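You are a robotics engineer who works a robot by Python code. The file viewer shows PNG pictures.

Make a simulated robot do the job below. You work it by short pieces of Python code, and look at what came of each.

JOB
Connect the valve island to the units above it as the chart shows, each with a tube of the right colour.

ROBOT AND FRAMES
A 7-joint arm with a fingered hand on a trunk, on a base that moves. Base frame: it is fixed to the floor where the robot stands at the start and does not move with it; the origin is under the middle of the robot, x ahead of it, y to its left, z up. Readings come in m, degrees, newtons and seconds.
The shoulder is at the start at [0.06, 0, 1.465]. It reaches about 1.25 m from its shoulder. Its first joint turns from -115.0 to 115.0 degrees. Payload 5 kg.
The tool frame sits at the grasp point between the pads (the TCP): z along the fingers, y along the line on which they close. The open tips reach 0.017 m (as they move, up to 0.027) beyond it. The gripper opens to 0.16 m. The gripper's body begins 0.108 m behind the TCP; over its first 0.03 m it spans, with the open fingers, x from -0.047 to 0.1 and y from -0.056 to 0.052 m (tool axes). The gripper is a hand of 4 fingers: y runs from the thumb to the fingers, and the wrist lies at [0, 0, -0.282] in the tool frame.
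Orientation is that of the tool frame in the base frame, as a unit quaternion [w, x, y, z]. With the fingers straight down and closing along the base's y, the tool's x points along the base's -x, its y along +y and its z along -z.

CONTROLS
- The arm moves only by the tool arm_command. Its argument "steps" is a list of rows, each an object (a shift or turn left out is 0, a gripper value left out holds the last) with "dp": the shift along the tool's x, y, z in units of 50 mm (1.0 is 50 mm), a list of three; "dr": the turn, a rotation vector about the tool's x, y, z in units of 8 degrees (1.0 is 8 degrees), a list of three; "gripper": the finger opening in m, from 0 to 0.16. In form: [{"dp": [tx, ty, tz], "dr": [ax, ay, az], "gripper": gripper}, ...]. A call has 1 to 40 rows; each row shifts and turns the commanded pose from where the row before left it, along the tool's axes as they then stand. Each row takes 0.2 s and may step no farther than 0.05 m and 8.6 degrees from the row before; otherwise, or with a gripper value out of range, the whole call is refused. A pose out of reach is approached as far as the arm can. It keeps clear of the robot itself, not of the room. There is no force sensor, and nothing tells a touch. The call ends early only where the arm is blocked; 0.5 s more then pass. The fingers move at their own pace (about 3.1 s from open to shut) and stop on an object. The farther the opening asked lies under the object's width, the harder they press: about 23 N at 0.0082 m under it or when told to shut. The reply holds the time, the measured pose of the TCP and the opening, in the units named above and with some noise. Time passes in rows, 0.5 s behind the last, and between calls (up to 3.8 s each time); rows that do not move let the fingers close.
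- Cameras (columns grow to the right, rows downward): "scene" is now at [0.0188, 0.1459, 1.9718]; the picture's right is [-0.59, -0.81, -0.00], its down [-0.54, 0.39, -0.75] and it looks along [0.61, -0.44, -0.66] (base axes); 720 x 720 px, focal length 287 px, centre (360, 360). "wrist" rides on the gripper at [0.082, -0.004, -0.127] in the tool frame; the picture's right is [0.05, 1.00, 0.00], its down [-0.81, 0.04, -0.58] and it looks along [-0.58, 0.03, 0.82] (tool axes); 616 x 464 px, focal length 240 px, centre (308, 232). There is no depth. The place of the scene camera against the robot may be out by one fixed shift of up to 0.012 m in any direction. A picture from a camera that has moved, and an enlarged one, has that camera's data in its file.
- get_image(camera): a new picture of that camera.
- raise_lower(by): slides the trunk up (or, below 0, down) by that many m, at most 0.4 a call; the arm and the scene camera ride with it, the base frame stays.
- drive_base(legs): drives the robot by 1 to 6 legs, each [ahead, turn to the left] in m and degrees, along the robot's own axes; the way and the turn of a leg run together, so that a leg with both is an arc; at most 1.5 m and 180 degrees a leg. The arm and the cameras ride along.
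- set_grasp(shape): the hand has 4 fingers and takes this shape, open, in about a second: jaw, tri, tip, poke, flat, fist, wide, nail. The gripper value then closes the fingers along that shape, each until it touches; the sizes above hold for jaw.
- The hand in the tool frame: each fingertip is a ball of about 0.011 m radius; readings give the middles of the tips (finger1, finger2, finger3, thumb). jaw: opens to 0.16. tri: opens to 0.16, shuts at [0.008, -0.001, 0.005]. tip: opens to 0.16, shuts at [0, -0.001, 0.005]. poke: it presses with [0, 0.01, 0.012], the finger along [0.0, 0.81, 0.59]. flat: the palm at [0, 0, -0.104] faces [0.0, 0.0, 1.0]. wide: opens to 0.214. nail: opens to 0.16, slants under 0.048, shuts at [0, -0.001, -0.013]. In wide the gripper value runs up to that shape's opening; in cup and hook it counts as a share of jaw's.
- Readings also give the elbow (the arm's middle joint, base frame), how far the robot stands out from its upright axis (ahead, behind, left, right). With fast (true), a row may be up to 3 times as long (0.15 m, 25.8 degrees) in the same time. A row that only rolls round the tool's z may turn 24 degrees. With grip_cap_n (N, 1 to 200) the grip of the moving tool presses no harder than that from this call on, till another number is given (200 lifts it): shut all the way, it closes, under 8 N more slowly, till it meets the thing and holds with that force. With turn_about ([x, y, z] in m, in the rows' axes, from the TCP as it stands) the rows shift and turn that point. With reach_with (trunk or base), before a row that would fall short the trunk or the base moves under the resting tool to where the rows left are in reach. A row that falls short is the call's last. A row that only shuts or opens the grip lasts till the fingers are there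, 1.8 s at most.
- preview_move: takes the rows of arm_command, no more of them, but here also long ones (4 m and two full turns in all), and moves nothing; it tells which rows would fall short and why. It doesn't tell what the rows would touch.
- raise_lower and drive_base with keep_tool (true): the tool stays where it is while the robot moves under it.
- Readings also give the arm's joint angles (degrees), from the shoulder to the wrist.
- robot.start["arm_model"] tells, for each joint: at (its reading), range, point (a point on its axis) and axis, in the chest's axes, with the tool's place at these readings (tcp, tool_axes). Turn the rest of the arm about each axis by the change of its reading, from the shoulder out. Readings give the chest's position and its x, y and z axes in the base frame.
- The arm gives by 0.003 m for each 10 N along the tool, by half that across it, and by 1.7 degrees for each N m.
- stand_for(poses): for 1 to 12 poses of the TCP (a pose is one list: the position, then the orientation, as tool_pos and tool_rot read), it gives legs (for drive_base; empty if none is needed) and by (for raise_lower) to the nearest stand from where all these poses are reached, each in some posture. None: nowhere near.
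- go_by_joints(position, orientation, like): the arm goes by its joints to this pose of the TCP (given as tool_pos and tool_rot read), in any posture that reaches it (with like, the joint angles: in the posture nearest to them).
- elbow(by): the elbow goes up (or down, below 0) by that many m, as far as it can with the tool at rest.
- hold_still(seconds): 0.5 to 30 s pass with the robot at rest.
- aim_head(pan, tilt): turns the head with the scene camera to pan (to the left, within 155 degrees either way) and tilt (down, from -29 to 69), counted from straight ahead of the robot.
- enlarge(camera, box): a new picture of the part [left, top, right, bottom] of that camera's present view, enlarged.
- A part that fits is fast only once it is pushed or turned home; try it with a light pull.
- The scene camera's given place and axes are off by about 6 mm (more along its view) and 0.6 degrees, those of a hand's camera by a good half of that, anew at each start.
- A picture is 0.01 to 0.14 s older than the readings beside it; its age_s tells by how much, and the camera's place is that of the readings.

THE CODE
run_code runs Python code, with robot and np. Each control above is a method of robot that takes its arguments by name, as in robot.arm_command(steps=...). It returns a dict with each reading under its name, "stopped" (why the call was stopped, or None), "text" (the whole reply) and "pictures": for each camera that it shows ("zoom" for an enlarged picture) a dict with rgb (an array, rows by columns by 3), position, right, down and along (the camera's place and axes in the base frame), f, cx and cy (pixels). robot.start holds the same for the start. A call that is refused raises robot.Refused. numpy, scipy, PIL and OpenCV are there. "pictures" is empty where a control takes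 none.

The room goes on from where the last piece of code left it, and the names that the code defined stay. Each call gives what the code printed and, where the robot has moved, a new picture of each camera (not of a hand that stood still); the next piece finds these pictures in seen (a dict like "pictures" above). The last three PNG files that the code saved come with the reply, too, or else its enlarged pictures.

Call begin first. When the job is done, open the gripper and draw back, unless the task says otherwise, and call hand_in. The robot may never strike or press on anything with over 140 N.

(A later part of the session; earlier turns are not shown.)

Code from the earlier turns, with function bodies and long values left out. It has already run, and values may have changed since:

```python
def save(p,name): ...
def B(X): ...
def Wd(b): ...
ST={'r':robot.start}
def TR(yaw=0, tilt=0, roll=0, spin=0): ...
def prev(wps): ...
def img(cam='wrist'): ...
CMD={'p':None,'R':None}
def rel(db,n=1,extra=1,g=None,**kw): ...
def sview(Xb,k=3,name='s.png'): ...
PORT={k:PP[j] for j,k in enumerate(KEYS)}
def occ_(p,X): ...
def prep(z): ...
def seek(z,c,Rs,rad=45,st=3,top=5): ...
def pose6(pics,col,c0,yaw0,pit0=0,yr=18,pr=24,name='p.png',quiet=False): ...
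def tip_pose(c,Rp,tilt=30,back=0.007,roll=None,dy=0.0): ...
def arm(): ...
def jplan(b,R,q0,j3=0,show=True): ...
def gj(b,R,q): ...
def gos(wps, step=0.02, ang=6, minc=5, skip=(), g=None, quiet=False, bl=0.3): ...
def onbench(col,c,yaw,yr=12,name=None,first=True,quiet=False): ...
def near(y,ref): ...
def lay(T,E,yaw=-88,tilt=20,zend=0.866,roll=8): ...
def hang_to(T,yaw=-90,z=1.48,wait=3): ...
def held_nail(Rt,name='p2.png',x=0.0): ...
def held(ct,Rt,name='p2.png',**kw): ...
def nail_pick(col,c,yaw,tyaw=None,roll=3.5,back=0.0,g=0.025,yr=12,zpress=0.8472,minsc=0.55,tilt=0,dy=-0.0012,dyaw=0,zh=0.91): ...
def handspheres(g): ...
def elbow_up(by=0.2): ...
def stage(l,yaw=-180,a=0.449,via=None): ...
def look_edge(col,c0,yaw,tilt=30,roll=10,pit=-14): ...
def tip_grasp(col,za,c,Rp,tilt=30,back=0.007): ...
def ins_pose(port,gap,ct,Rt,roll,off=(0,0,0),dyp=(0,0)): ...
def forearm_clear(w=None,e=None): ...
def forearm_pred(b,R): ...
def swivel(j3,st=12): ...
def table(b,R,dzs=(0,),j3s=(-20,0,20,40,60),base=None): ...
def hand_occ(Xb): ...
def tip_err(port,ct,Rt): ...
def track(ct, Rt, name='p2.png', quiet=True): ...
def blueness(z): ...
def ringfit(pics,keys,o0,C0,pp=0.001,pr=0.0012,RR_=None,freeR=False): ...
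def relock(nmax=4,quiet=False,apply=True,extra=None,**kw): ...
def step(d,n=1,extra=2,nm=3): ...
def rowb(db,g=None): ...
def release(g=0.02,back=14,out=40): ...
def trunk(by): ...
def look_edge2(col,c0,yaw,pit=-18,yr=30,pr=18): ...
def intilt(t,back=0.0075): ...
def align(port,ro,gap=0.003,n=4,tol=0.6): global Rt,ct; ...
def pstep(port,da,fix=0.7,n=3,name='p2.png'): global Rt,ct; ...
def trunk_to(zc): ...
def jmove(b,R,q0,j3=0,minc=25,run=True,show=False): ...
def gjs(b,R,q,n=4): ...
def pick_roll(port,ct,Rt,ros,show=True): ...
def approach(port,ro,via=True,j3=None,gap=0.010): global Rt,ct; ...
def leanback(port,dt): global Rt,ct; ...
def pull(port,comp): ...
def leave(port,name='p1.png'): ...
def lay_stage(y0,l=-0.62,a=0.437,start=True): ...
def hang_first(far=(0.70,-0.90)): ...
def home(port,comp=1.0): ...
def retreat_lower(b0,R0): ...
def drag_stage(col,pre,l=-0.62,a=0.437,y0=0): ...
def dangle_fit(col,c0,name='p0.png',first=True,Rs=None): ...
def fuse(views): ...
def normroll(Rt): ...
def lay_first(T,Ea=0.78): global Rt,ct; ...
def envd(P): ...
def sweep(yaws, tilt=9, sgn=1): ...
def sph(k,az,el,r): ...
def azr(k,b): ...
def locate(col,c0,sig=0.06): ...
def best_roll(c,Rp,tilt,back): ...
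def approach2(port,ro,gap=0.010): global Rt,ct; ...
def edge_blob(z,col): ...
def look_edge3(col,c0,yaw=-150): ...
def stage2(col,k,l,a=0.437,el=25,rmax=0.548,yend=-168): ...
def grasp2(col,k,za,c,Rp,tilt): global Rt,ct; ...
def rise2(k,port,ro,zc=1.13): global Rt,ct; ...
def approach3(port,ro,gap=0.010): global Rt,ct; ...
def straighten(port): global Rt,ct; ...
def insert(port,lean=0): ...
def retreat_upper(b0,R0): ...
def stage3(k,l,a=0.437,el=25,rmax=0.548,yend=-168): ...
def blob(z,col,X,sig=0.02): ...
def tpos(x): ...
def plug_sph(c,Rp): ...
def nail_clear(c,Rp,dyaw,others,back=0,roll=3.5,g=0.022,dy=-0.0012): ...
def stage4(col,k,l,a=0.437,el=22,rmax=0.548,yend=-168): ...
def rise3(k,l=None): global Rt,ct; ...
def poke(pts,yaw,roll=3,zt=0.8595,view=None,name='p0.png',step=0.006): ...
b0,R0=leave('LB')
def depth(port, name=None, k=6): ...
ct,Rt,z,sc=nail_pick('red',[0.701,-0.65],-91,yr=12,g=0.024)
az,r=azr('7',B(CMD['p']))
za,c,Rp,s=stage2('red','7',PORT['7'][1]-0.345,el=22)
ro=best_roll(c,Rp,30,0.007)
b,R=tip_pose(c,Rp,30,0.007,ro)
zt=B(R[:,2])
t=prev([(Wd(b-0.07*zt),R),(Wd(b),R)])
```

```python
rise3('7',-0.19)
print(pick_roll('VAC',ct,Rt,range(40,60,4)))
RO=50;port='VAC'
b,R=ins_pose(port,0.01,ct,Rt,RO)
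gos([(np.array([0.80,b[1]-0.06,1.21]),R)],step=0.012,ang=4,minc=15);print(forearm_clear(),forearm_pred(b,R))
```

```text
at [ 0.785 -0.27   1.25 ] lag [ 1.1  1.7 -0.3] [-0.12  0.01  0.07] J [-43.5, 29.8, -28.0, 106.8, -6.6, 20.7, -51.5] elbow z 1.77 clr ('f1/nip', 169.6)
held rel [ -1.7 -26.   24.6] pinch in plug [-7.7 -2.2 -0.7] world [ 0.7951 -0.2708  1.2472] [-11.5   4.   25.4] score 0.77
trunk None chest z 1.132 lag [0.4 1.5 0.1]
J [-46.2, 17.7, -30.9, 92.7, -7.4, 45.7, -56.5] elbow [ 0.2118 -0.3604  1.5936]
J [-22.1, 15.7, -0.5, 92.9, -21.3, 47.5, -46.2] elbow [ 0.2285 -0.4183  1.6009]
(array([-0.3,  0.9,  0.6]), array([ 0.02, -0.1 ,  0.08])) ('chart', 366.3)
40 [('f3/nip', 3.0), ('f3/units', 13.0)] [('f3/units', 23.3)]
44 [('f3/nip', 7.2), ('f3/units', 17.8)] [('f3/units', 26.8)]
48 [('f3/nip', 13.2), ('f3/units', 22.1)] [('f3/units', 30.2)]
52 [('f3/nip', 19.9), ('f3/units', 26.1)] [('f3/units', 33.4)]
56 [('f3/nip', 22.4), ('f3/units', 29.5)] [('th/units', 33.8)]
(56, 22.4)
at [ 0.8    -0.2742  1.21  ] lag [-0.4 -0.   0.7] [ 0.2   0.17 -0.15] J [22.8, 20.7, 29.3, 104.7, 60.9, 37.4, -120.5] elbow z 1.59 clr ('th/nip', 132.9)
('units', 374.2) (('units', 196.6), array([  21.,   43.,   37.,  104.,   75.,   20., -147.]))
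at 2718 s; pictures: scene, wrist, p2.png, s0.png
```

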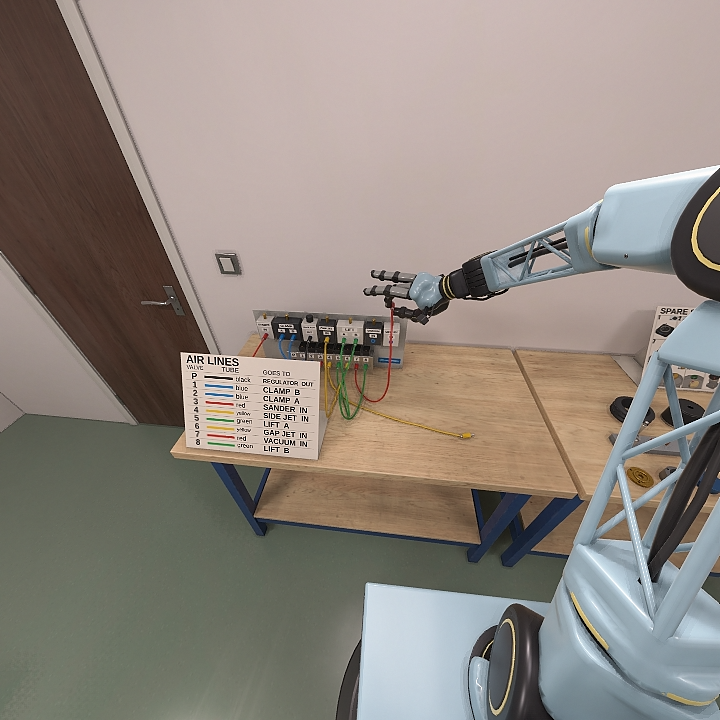

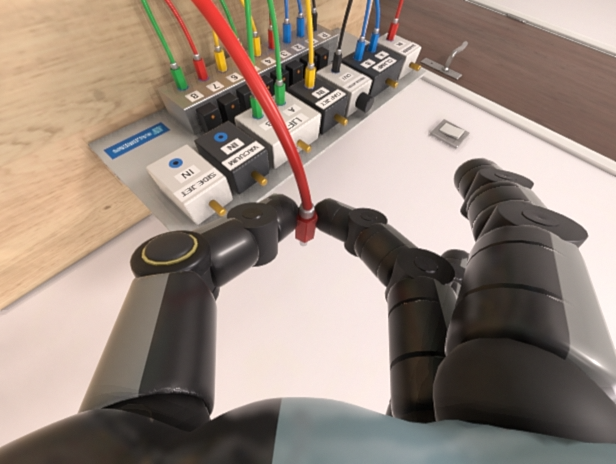

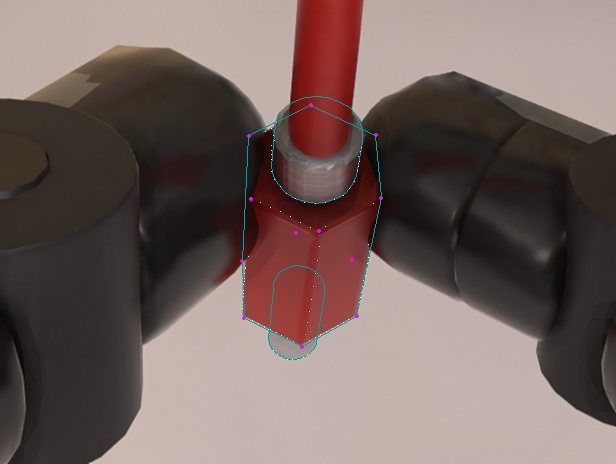

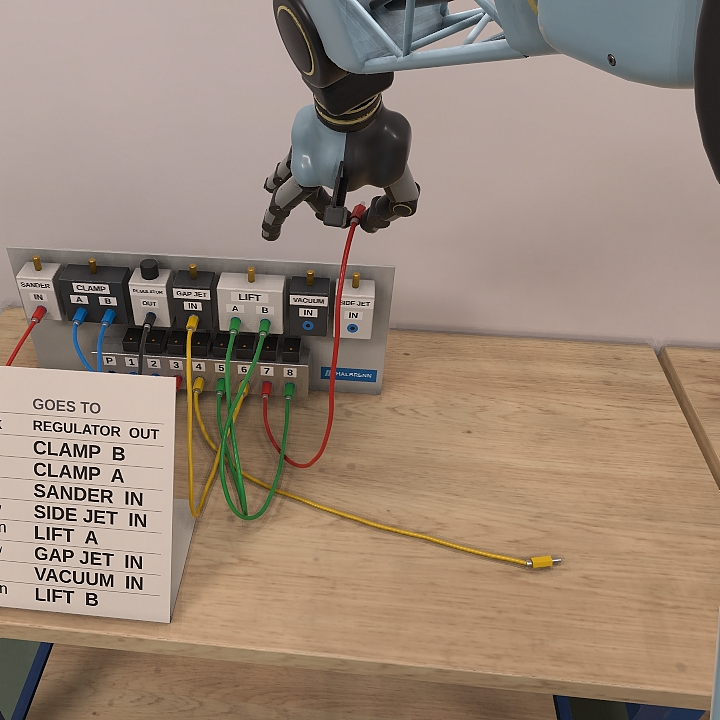

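```python
RO=49
approach3(port,RO);ok=align(port,RO,n=4,tol=0.8);print(ok)
z=sview([0.82,-0.2,1.03],5,'s0.png')
```

```text
(('units', 250.5), array([  19.,   34.,   31.,  103.,   64.,   27., -129.]))
at [ 0.835  -0.2243  1.09  ] lag [ 2.   0.  -0.8] [ 0.3  -0.27  0.11] J [19.4, 34.2, 32.6, 102.9, 63.9, 26.9, -129.7] elbow z 1.52 clr ('th/units', 44.0)
rings {'VAC': 28, 'LB': 13, 'LA': 37, 'GAP': 10, 'REG': 0, '8': 33, '7': 25, '5': 35, '4': 16} hand off by [-0.5 -0.9 -0.4] [ 0.23 -0.16  0.07] dR 0.04
held rel [ -1.2 -24.8  24.4] pinch in plug [-6.8 -2.  -1. ] world [ 0.8437 -0.2224  1.0874] [ 0.5 -0.1 73.7] score 0.81
('units', 250.0) (('units', 194.0), array([  21.,   42.,   37.,  103.,   69.,   20., -140.]))
at [ 0.8478 -0.2138  1.0156] lag [-1.2 -1.1 -0.1] [-0.18  0.1  -0.05] J [19.4, 41.7, 34.7, 102.6, 69.6, 21.2, -140.0] clr ('f3/units', 28.6)
align VAC dev [-1.7 -1.4  0.1] tip [-11.75  -1.25  -0.12] [ 0.3 -0.3] rel [ -1.1 -25.2  24.9] sc 0.82 ('units', 195.8)
align VAC dev [0.7 1.1 0.4] tip [-2.42  1.07  0.42] [ 0.4 -0.3] rel [ -1.1 -25.1  24.8] sc 0.81 ('units', 188.2)
align VAC dev [-0.2 -0.3 -0. ] tip [-3.28 -0.32  0.03] [ 0.4 -0.3] rel [ -1.1 -25.2  24.8] sc 0.81 ('units', 188.8)
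True
at 2726 s; pictures: scene, wrist, p2.png, s0.png
```

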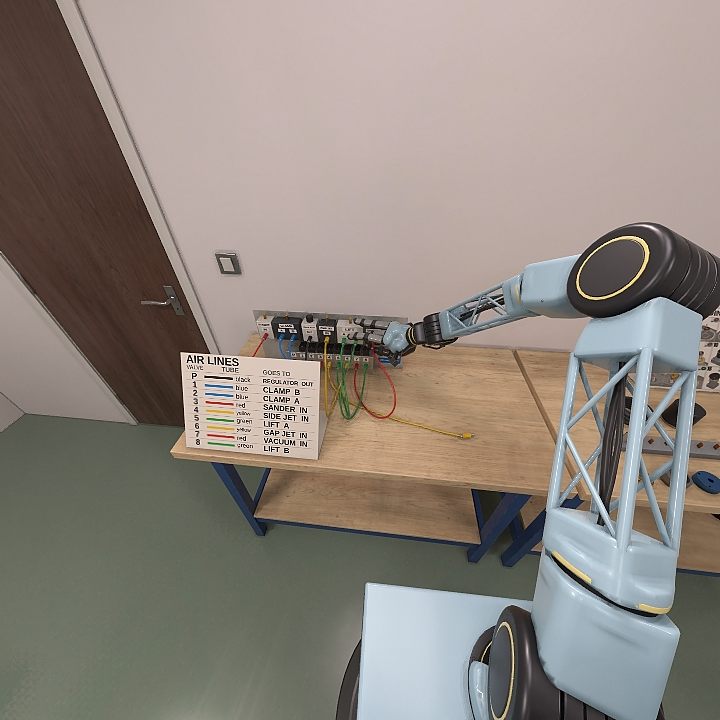

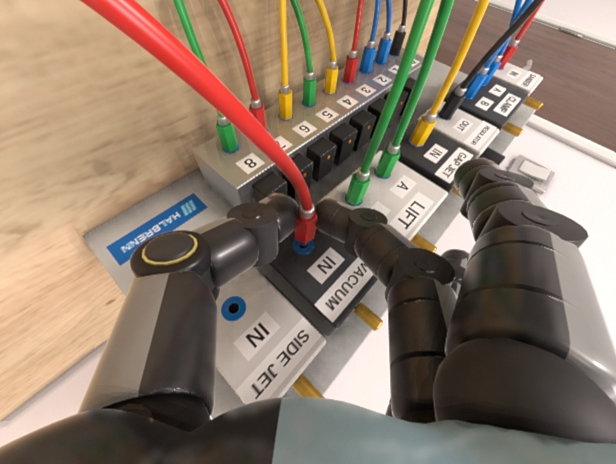

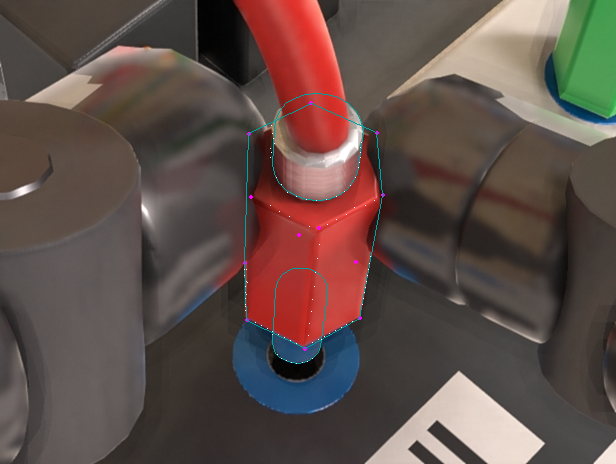

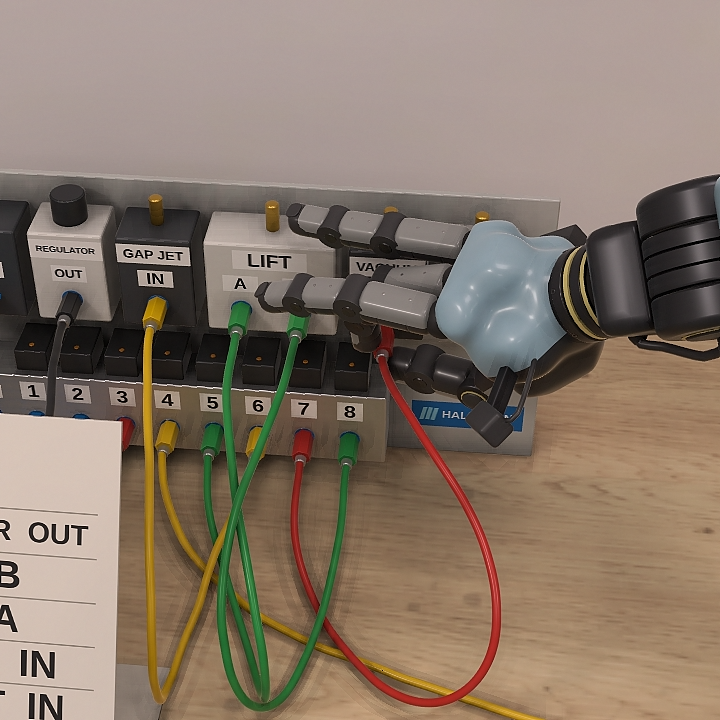

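```python
insert('VAC');print(ST['r']['joint angles'])
```

```text
push 7.5 dev [-0.6  0.3 -0.4] tip [ 3.21 -0.24  0.11] [-0.1  0.2] rel [ -1.1 -24.5  25.3] pinch [-6.2 -2.1 -1.4] sc 0.81 op 0.0093
push 5.5 dev [-1.   0.1  0.7] tip [ 7.56 -0.42  0.32] [-0.5 -0.4] rel [ -1.8 -24.6  24.8] pinch [-6.  -2.  -1.5] sc 0.75 op 0.0093
push 3.0 dev [-1.1  0.1 -0.1] tip [ 9.29 -0.36  0.15] [-0.8 -0.4] rel [ -2.  -24.1  25. ] pinch [-5.9 -2.  -1.4] sc 0.78 op 0.0094
push 3.0 dev [-0.1  0.  -0.4] tip [11.85 -0.5   0.21] [-0.8  0.1] rel [ -1.6 -23.9  25.6] pinch [-5.5 -2.2 -1.6] sc 0.77 op 0.0094
push 2.0 dev [-0.3 -0.5  0.5] tip [13.29 -0.48  0.23] [ 0.2 -0.7] rel [ -1.6 -25.   25.6] pinch [-5.2 -2.1 -1.7] sc 0.74 op 0.0094
push 2.0 dev [-1.7  0.3 -0.5] tip [13.27 -0.54  0.23] [-0.3 -0.1] rel [ -1.5 -24.2  25.7] pinch [-4.9 -2.3 -1.8] sc 0.73 op 0.0096
home True click True compression 4.4 [-0.0299, 0.1066, -0.0011] [('th/units', 5.9), ('f2/units', 6.7)]
push -4.4 dev [3.9 0.1 0.1] tip [12.81 -0.66  0.39] [-0.3 -0.1] rel [ -1.4 -24.4  25.9] pinch [-4.9 -2.3 -2. ] sc 0.74 op 0.0096
push -3.0 dev [ 2.6 -0.1 -0.1] tip [12.5  -0.77  0.5 ] [-0.2  0. ] rel [ -1.3 -24.5  26. ] pinch [-5.  -2.4 -2.1] sc 0.74 op 0.0095
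pull: hand moved 0.8 of 7.4
LATCHED VAC
[17.0, 43.2, 32.1, 98.3, 66.0, 22.8, -135.6]
at 2735 s; pictures: scene, wrist, p1.png, p2.png
```

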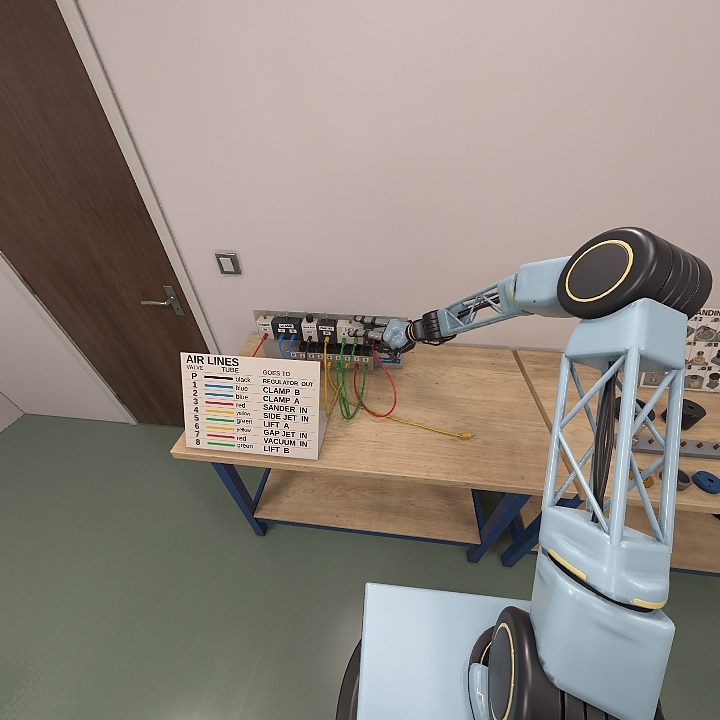

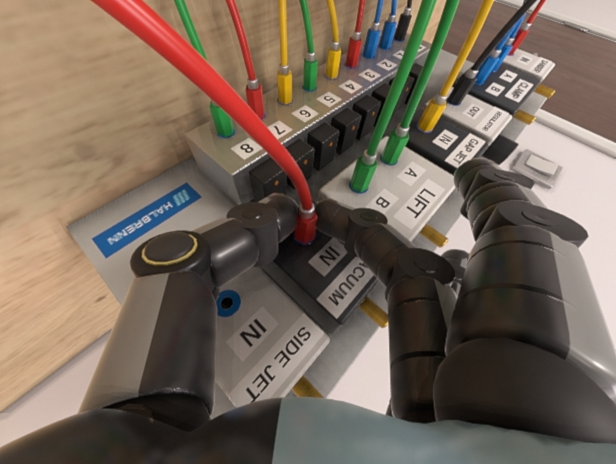

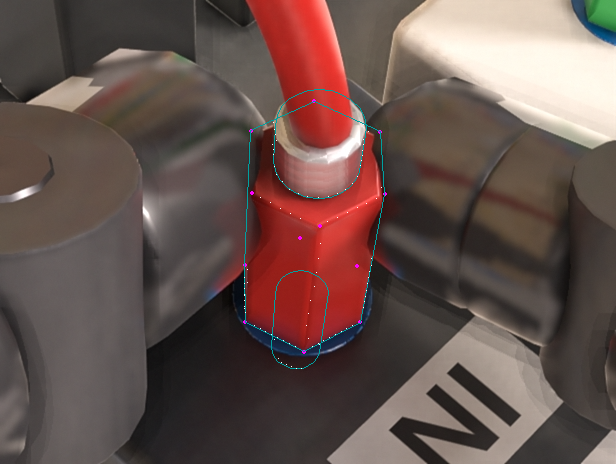

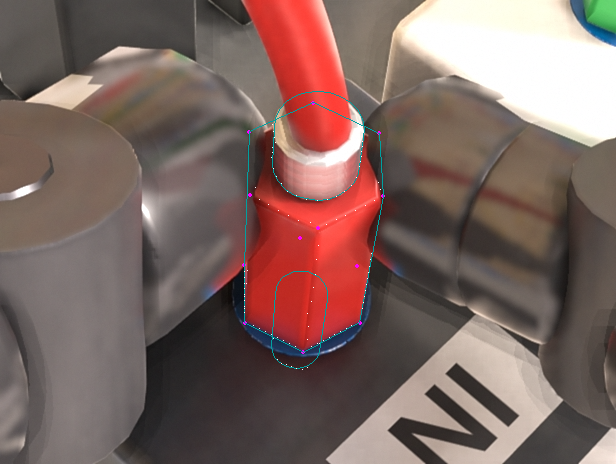

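```python
m1,e,ang=pstep('VAC',3.0,fix=0,name=None);m2,e,ang=pstep('VAC',4.4,fix=0,name=None);m3,e,ang=pstep('VAC',2.5,fix=0,name='p1.png');print(m1,m2,m3)
comp=6.9-(m1+m2+m3-0.8)
print(pull('VAC',max(comp,0.5)+0.5))
```

```text
push 3.0 dev [-2.7  0.1  0. ] tip [12.72 -0.7   0.43] [-0.3 -0. ] rel [ -1.4 -24.4  26.1] pinch [-4.9 -2.3 -2.1] sc 0.72 op 0.0095
push 4.4 dev [-3.8  0.3  0.2] tip [13.03 -0.62  0.38] [-0.6  0. ] rel [ -1.5 -23.9  26.3] pinch [-4.6 -2.1 -2.1] sc 0.73 op 0.0098
push 2.5 dev [-2.3 -0.1 -0.1] tip [13.09 -0.56  0.38] [-0.5  0.1] rel [ -1.5 -23.9  26.4] pinch [-4.4 -2.2 -2.1] sc 0.74 op 0.0099
0.3234425789830908 0.6203575832522956 0.2455472482596477
push -7.0 dev [ 6.3 -0.2 -0. ] tip [12.6  -0.73  0.48] [-0.3 -0.1] rel [ -1.4 -24.5  26.2] pinch [-4.6 -2.4 -2.2] sc 0.74 op 0.0099
push -3.0 dev [ 2.6 -0.3 -0. ] tip [12.39 -0.73  0.53] [ 0.2 -0.2] rel [ -1.2 -25.   26.4] pinch [-4.7 -2.5 -2.2] sc 0.73 op 0.0098
pull: hand moved 1.1 of 10.0
True
at 2740 s; pictures: scene, wrist, p1.png, p2.png
```

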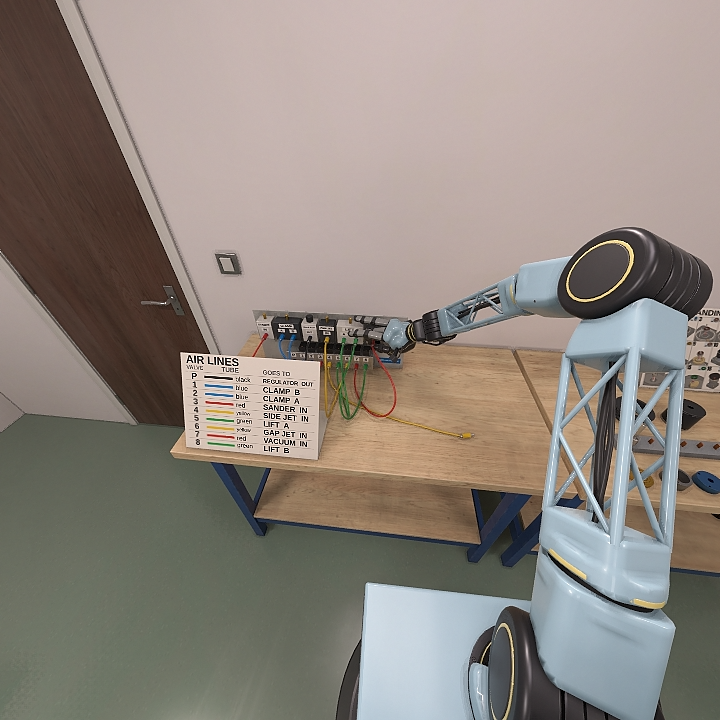

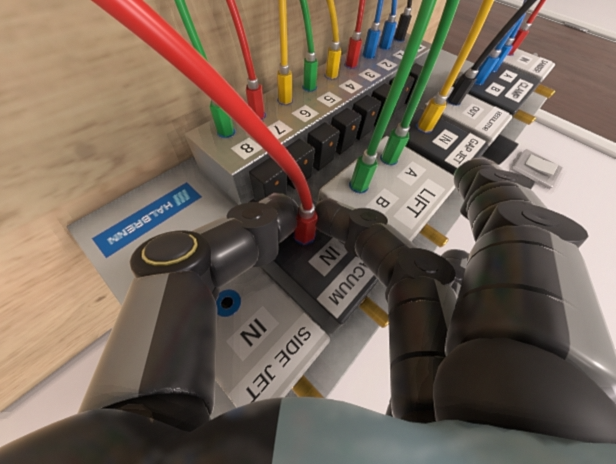

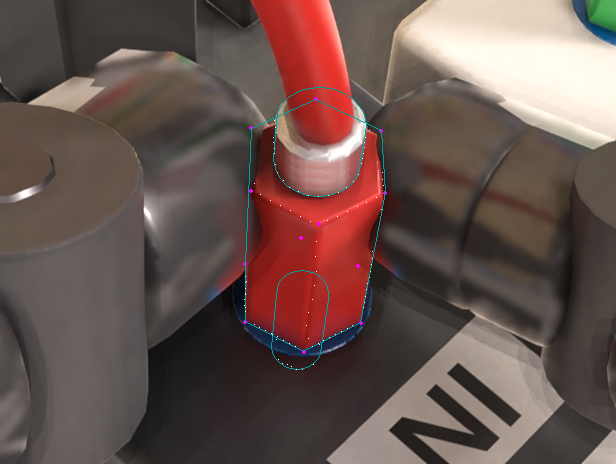

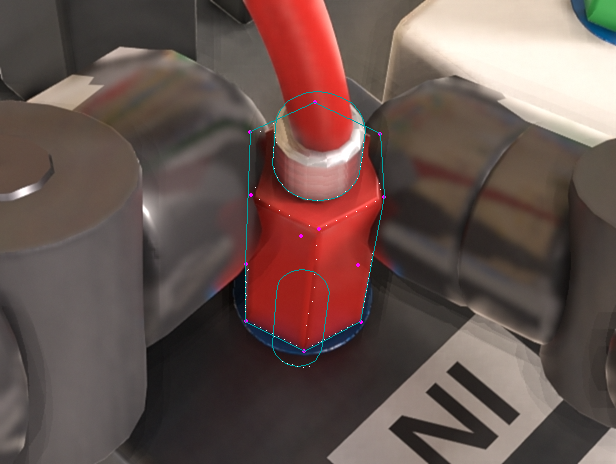

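```python
b0,R0=leave('VAC')
for p in ('VAC','LB','LA'): print(p,depth(p,'p2.png' if p=='VAC' else None))
z=sview([0.80,-0.24,1.0],5,'s0.png')
```

```text
[[0.0306, 0.1221, -0.0123], [0.0003, 0.02, 0.0054], [-0.0303, 0.1241, -0.0145], [-0.0005, -0.0212, 0.0041]] (array([0.6, 1.1, 1.6]), array([-0.01, -0.02,  0.02]))
rings {'VAC': 8, 'LB': 33, 'SIDE': 21, 'LA': 35, 'GAP': 0, '8': 33, '6': 25} hand off by [-0.6 -0.2  1.1] [0.06 0.03 0.08] dR 0.02
VAC (np.float32(0.77), np.float64(13.0), 0.8, array([-13.1,  -0.1,  -0.1]), array([-0.2,  0.3, 14.2]))
LB (np.float32(0.74), np.float64(13.0), 0.75, array([-12.8,   0.4,  -0.4]), array([ 0. ,  0.2, 15. ]))
LA (np.float32(0.72), np.float64(13.0), 0.72, array([-12.8,  -0.7,   0. ]), array([-0.6,  0.6, 28.2]))
at 2743 s; pictures: scene, wrist, p1.png, p2.png, s0.png
```

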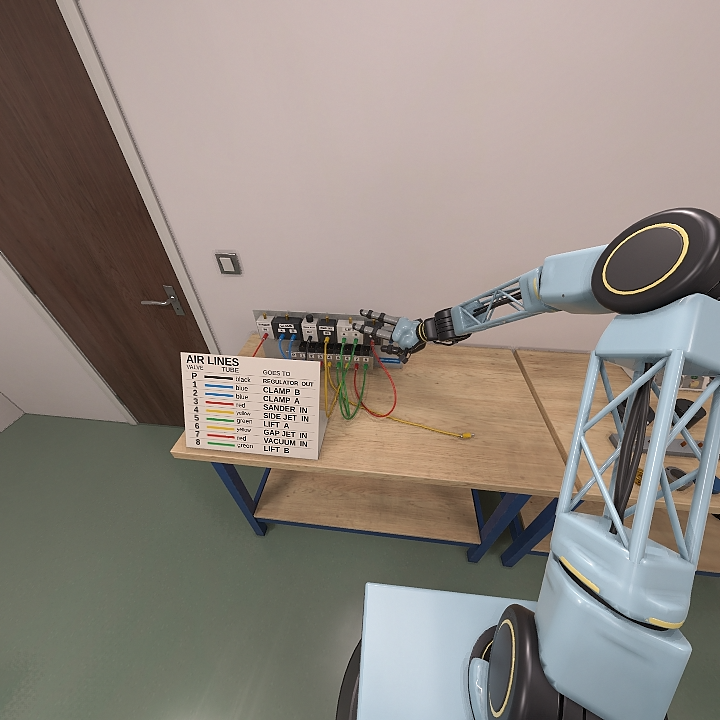

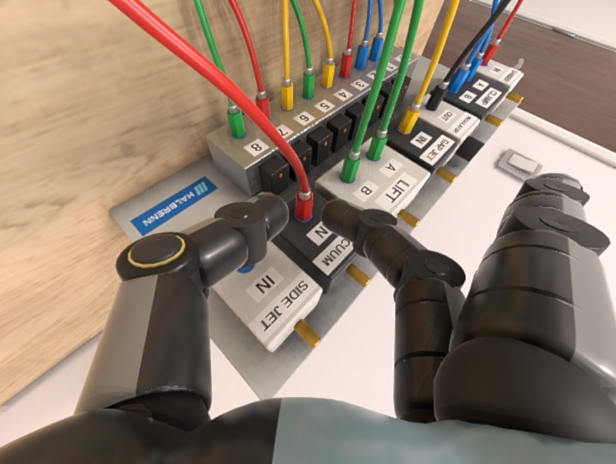

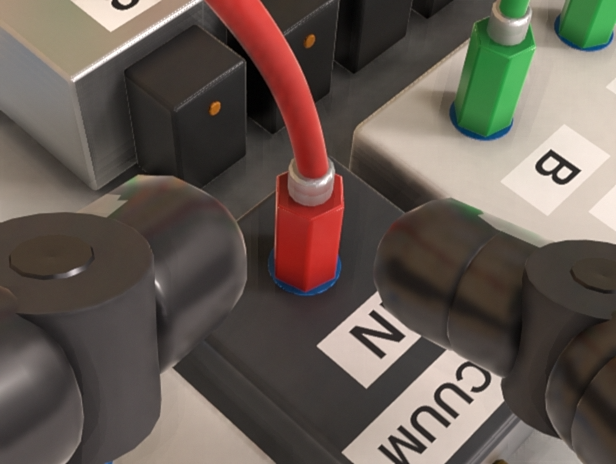

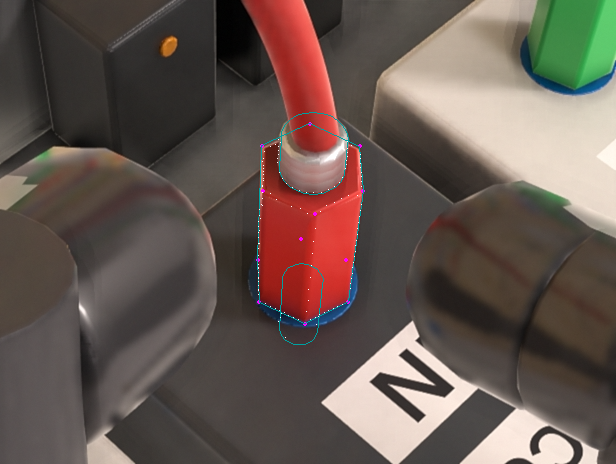

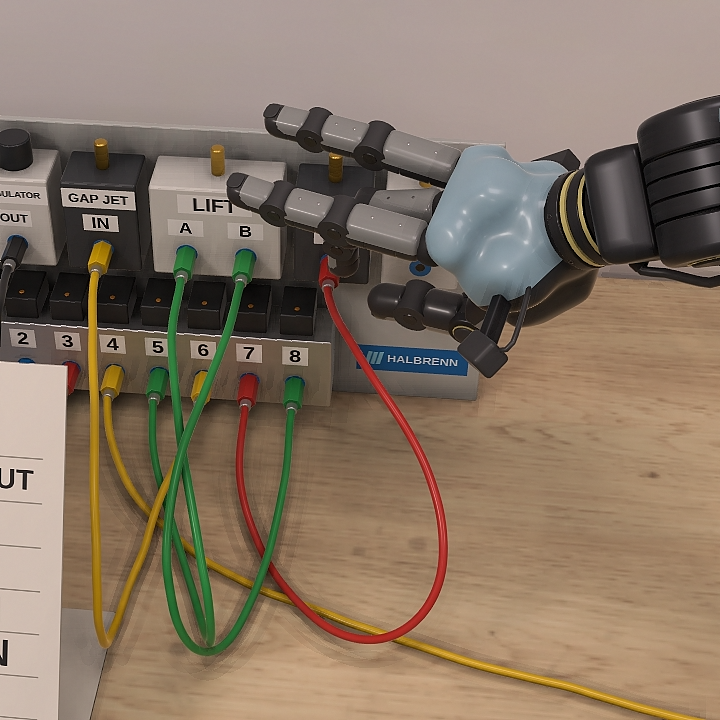

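```python
retreat_upper(b0,R0)
gos([(np.array([0.68,-0.54,1.08]),TR(-40,0,3.5)),(np.array([0.627,-0.536,0.95]),TR(-73,0,3.5))])
ct,Rt,z,sc=nail_pick('yellow',[0.627,-0.536],-73,yr=15,g=0.024)
rel([0,0,0.008],n=1)
sweep([-92,-110,-128])
```

```text
trunk None chest z 1.359 lag [-0.6  1.7 -1. ]
J [6.8, 33.7, 7.4, 100.5, -5.9, 46.4, -85.4] elbow [ 0.379  -0.5156  1.7483]
at [ 0.627 -0.536  0.95 ] lag [-2.   1.1  0.1] [ 0.16  0.23 -0.39] J [4.0, 46.8, -3.0, 119.6, 18.5, 11.2, -39.7] elbow z 1.67 clr ('th/bench', 84.6)
plug [ 0.6287 -0.5351  0.855 ] -75.9 score 0.84
plug [ 0.6275 -0.533   0.855 ] -76.4 score 0.85
down lag [-0.6  0.1  3. ] opening 0.0087 0.0037
held rel [-0.5  2.2 -6.5] pinch in plug [-3.1  1.  -7.7] world [ 0.6284 -0.5356  0.8817] [-77.    2.2  -3. ] score 0.62
at 2774 s; pictures: scene, wrist, p0.png, p2.png, p1.png
```

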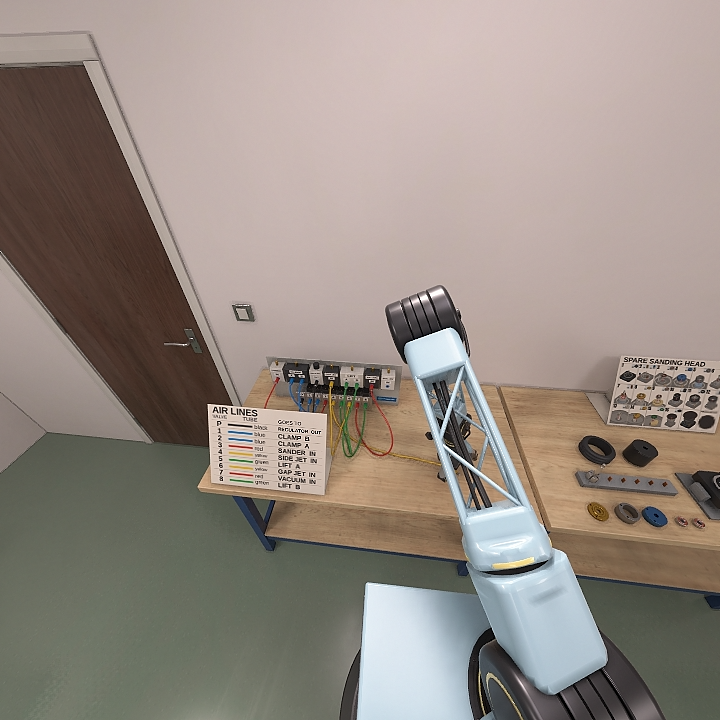

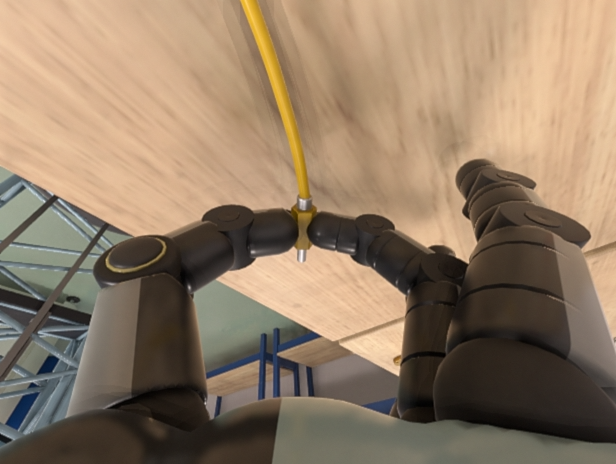

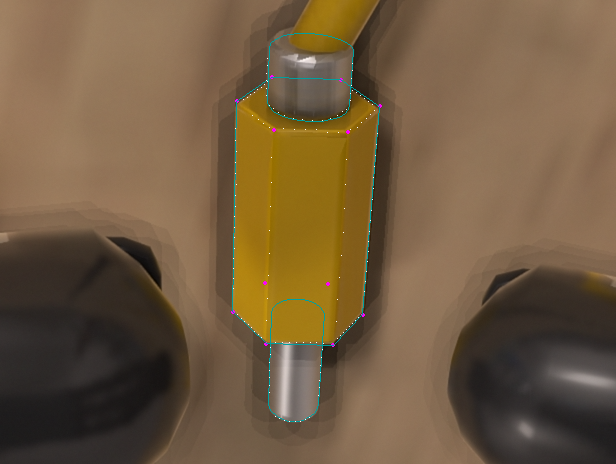

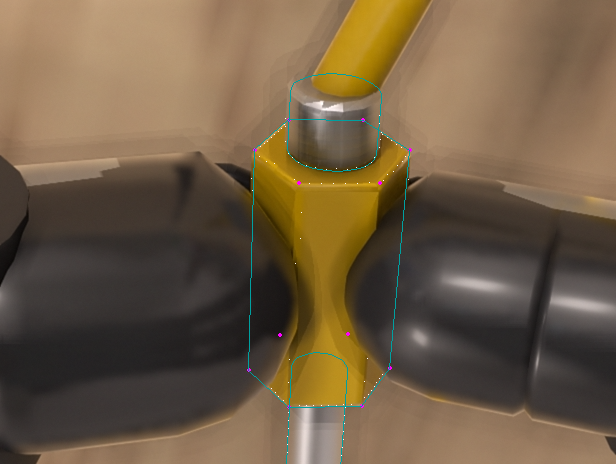

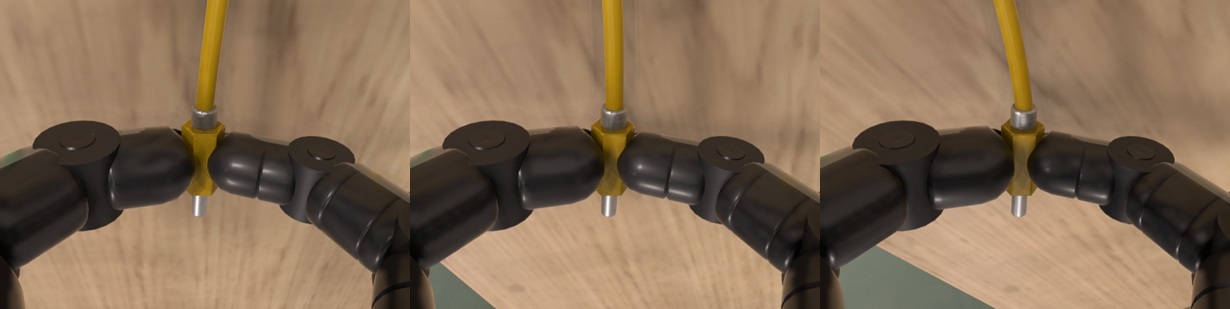

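```python
za,c,Rp,s=stage2('yellow','4',PORT['4'][1]-0.345,el=9)
print(ST['r']['joint angles'])
```

```text
az 63.034905150667626 39.09782697930817 r 0.548 0.5482028174658667
at [ 0.437  -0.3855  0.858 ] lag [-0.6  0.   1.1] [-0.18  0.01  0.03] J [-53.8, 64.4, -29.8, 134.6, 120.4, 18.6, -5.1] elbow z 1.54 clr ('f1/bench', 15.7)
rough [ 0.4333 -0.3918  0.846 ]
triangulated [ 0.4322 -0.3921  0.8447]
  view [ 0.4341 -0.3918  0.8439] [-160.6  -15.4  -37.6] score 0.84
pose [ 0.4341 -0.3918  0.8439] [-160.6  -15.4  -37.6]
[-54.5, 52.5, -31.8, 136.3, 73.8, 15.3, 16.3]
at 2792 s; pictures: scene, wrist, p1.png, p0.png
```

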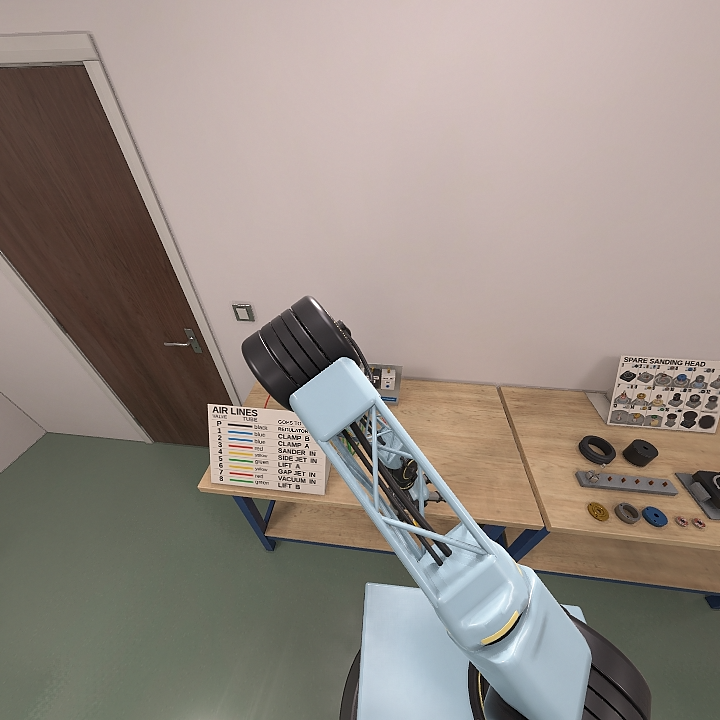

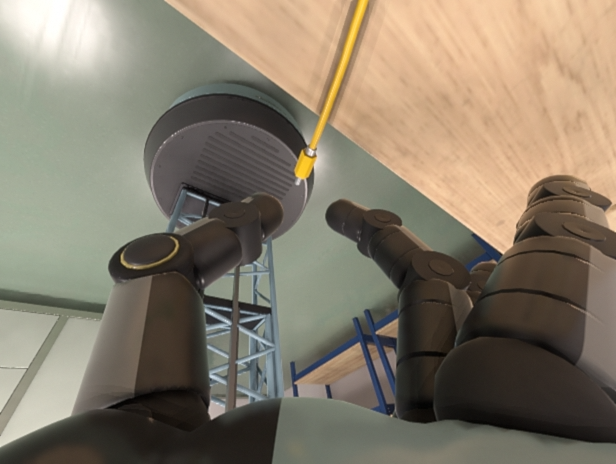

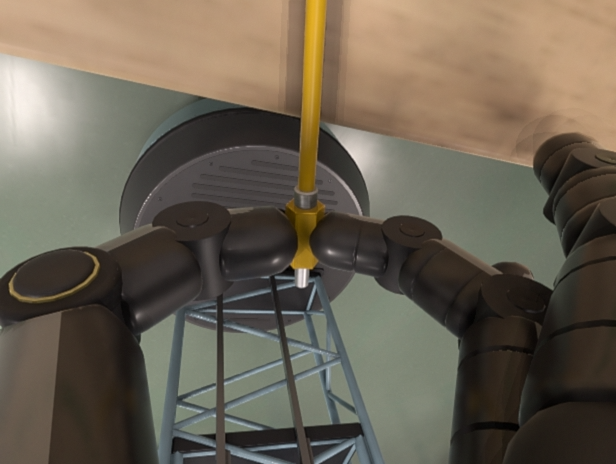

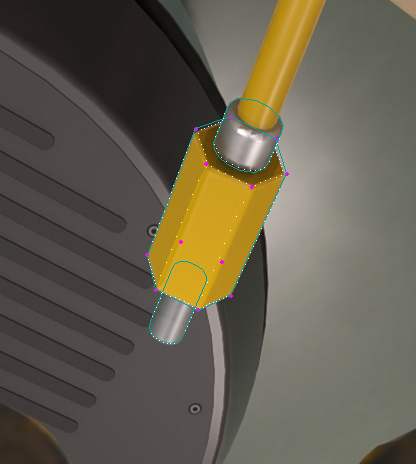

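```python
ro=best_roll(c,Rp,30,0.007);b,R=tip_pose(c,Rp,30,0.007,ro);zt=B(R[:,2])
t=prev([(Wd(b-0.07*zt),R),(Wd(b),R)]);print(ro,forearm_pred(b-0.065*zt,R),forearm_pred(b,R),t[:200])
assert t.startswith('every row')
grasp2('yellow','4',za,c,Rp,30)
print(pick_roll('SIDE',ct,Rt,range(36,72,4)))
```

```text
51 (('chart', 99.9), array([-89.,  91., -56., 112.,  47.,  57.,  98.])) (('chart', 99.5), array([-37.,  69.,  -0., 113., 134., -47.,  -4.])) every row is in reach
fingertips at the last pose, as now bent (base frame): [[0.328, -0.572, 0.951], [0.311, -0.511, 0.863], [0.272, -0.552, 0.951], [0.32, -0.478, 0.828]]
roll 51 [('th/bench', 13.4), ('f2/bench', 28.2)] ('chart', 99.5) every row is in reach
fingertips at the last pose, as now be
at [ 0.4466 -0.3376  0.8928] lag [-0.3  0.5  0.1] [-0.04 -0.07  0.06] J [-89.2, 91.9, -56.4, 111.8, 47.8, 56.9, 97.7] clr ('th/bench', 22.0)
('chart', 100.1)
plug [ 0.4339 -0.3919  0.8433] [-160.6  -15.5   19.1] score 0.83 roll 51
before closing [-6.9 -0.3  0.3] score 0.82
opening 0.0123 0.0114
held rel [ -1.3 -27.8  24.6] pinch in plug [-7.1  0.   0.3] world [ 0.4338 -0.3919  0.8782] [-163.1  -15.    75.6] score 0.73
radius 0.5450855755421001
at [ 0.5014 -0.3469  1.0845] lag [-0.5 -0.3 -0.2] [-0.35 -0.25 -0.01] J [-63.8, 46.1, -56.5, 127.4, 50.9, 47.8, 37.6] elbow z 1.69 clr ('th/bench', 30.8)
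('chart', 316.2)
36 [('f3/nip', -2.2), ('f3/units', 0.1)] [('f3/units', 12.8)]
40 [('f3/nip', -2.2), ('f3/units', 4.7)] [('f3/units', 15.3)]
44 [('f3/nip', -2.2), ('f3/units', 9.1)] [('f3/units', 18.1)]
48 [('f3/nip', -1.1), ('f3/units', 13.0)] [('f3/units', 20.9)]
52 [('f3/nip', 3.0), ('f3/units', 16.6)] [('f3/units', 23.7)]
56 [('f3/nip', 8.7), ('f3/units', 19.7)] [('f3/units', 26.2)]
60 [('f3/nip', 13.7), ('f3/units', 22.4)] [('f3/units', 28.5)]
64 [('f3/nip', 11.5), ('f3/units', 24.7)] [('f3/units', 30.4)]
68 [('f3/nip', 10.0), ('f3/units', 26.5)] [('f3/nip', 29.8)]
(60, 13.7)
at 2804 s; pictures: scene, wrist, p0.png, p1.png, p2.png
```

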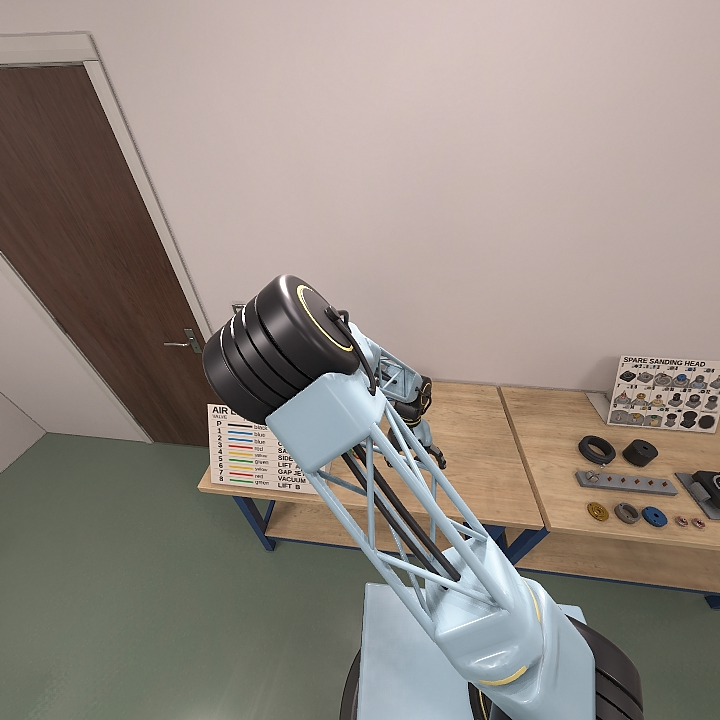

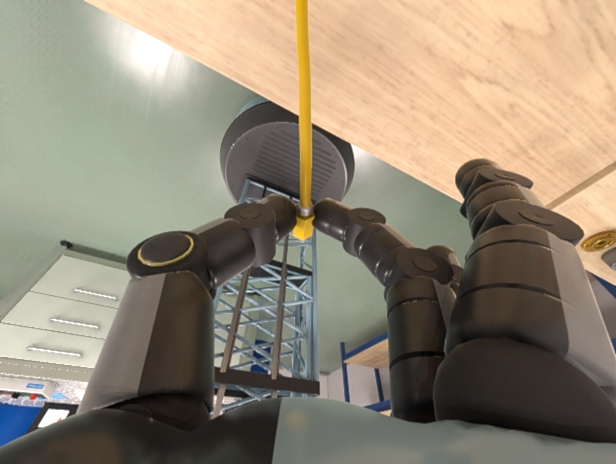

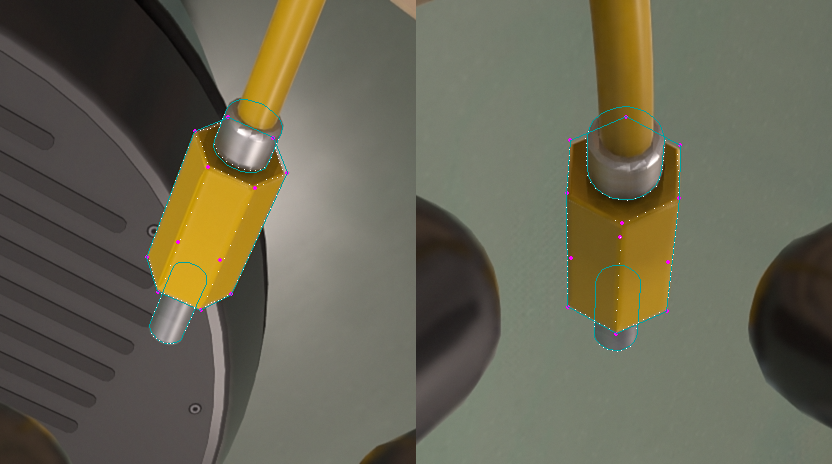

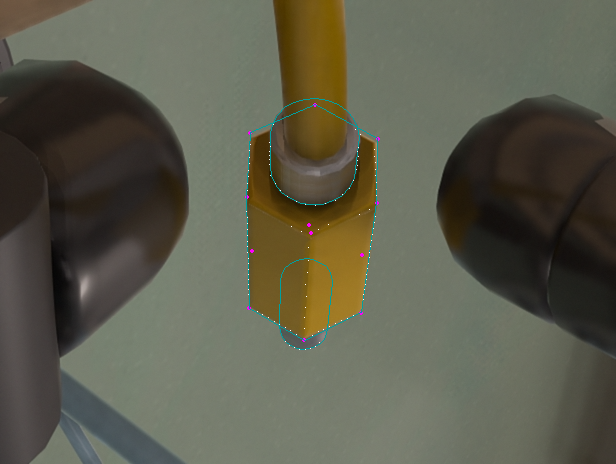

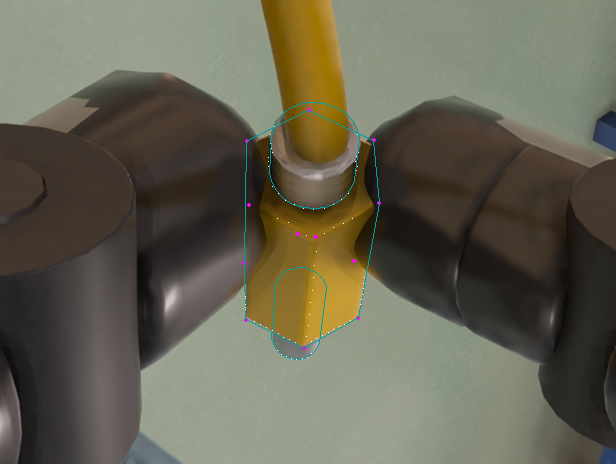

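```python
swivel(-36)
gos([(np.array([0.56,-0.42,1.09]),TR(-135,22,0)),(np.array([0.66,-0.45,1.13]),TR(-100,30,0)),(np.array([0.75,-0.43,1.165]),TR(-55,34,0)),(np.array([0.785,-0.385,1.18]),TR(-12,30,0))],step=0.015,ang=5,minc=15)
ct,Rt,z,sc=held(ct,Rt,'p2.png',pr=6,yr=4,rr=(-10,0,10),rad=30);Rt=normroll(Rt)
trunk_to(1.13);swivel(0)
z=sview([0.78,-0.25,1.0],3,'s0.png')
print(pick_roll('SIDE',ct,Rt,range(48,68,4)))
for ro in (54,58):
    b,R=ins_pose('SIDE',0.01,ct,Rt,ro);b2,_=ins_pose('SIDE',-0.015,ct,Rt,ro)
    print(ro,forearm_pred(b,R),prev([(Wd([0.80,b[1]-0.06,1.17]),R),(Wd([0.835,b[1]-0.01,1.09]),R),(Wd(b),R),(Wd(b2),R)])[:200])
```

```text
J [-48.6, 35.7, -36.6, 127.3, 32.3, 37.8, 54.3] elbow [ 0.2962 -0.2612  1.7461]
(array([ 0. , -0.1, -0.3]), array([ 0.11,  0.07, -0.27])) ('chart', 321.7)
at [ 0.785 -0.385  1.18 ] lag [ 0.6  0.1 -0.9] [-0.09 -0.11  0.12] J [-23.0, 30.7, -13.7, 113.9, -33.5, 10.5, -32.7] elbow z 1.77 clr ('f1/units', 105.2)
held rel [ -2.4 -18.9  23.9] pinch in plug [-7.2  0.1  0.6] world [ 0.7941 -0.388   1.1757] [-14.3  11.1  25.1] score 0.70
trunk None chest z 1.131 lag [-1.3  1.6  0.4]
J [-12.3, 14.5, -0.4, 103.6, -20.9, 36.0, -51.0] elbow [ 0.2325 -0.4502  1.6034]
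J [-12.3, 14.5, -0.4, 103.6, -20.9, 36.0, -51.0] elbow [ 0.2325 -0.4502  1.6034]
(array([-1.3,  1.6,  0.4]), array([-0.07, -0.08,  0.09])) ('chart', 368.2)
48 [('f3/nip', -2.2), ('f3/units', 10.5)] [('f3/units', 19.0)]
52 [('f3/nip', 0.1), ('f3/units', 14.3)] [('f3/units', 21.9)]
56 [('f3/nip', 5.0), ('f3/units', 17.7)] [('f3/units', 24.5)]
60 [('f3/nip', 10.9), ('f3/units', 20.7)] [('f3/units', 27.0)]
64 [('f3/nip', 10.1), ('f3/units', 23.3)] [('f3/units', 29.2)]
(60, 10.9)
54 (('units', 227.0), array([ 45.,  63.,  68.,  99.,  -7.,  22., -84.])) every row is in reach
fingertips at the last pose, as now bent (base frame): [[0.752, -0.437, 1.084], [0.767, -0.5, 1.025], [0.802, -0.467, 1.098], [0.762, -0.518, 1.003]]
58 (('units', 229.2), array([ 46.,  67.,  71.,  99.,  -7.,  22., -85.])) every row is in reach
fingertips at the last pose, as now bent (base frame): [[0.751, -0.442, 1.088], [0.767, -0.501, 1.026], [0.8, -0.473, 1.101], [0.762, -0.517, 1.002]]
at 2819 s; pictures: scene, wrist, p2.png, s0.png
```

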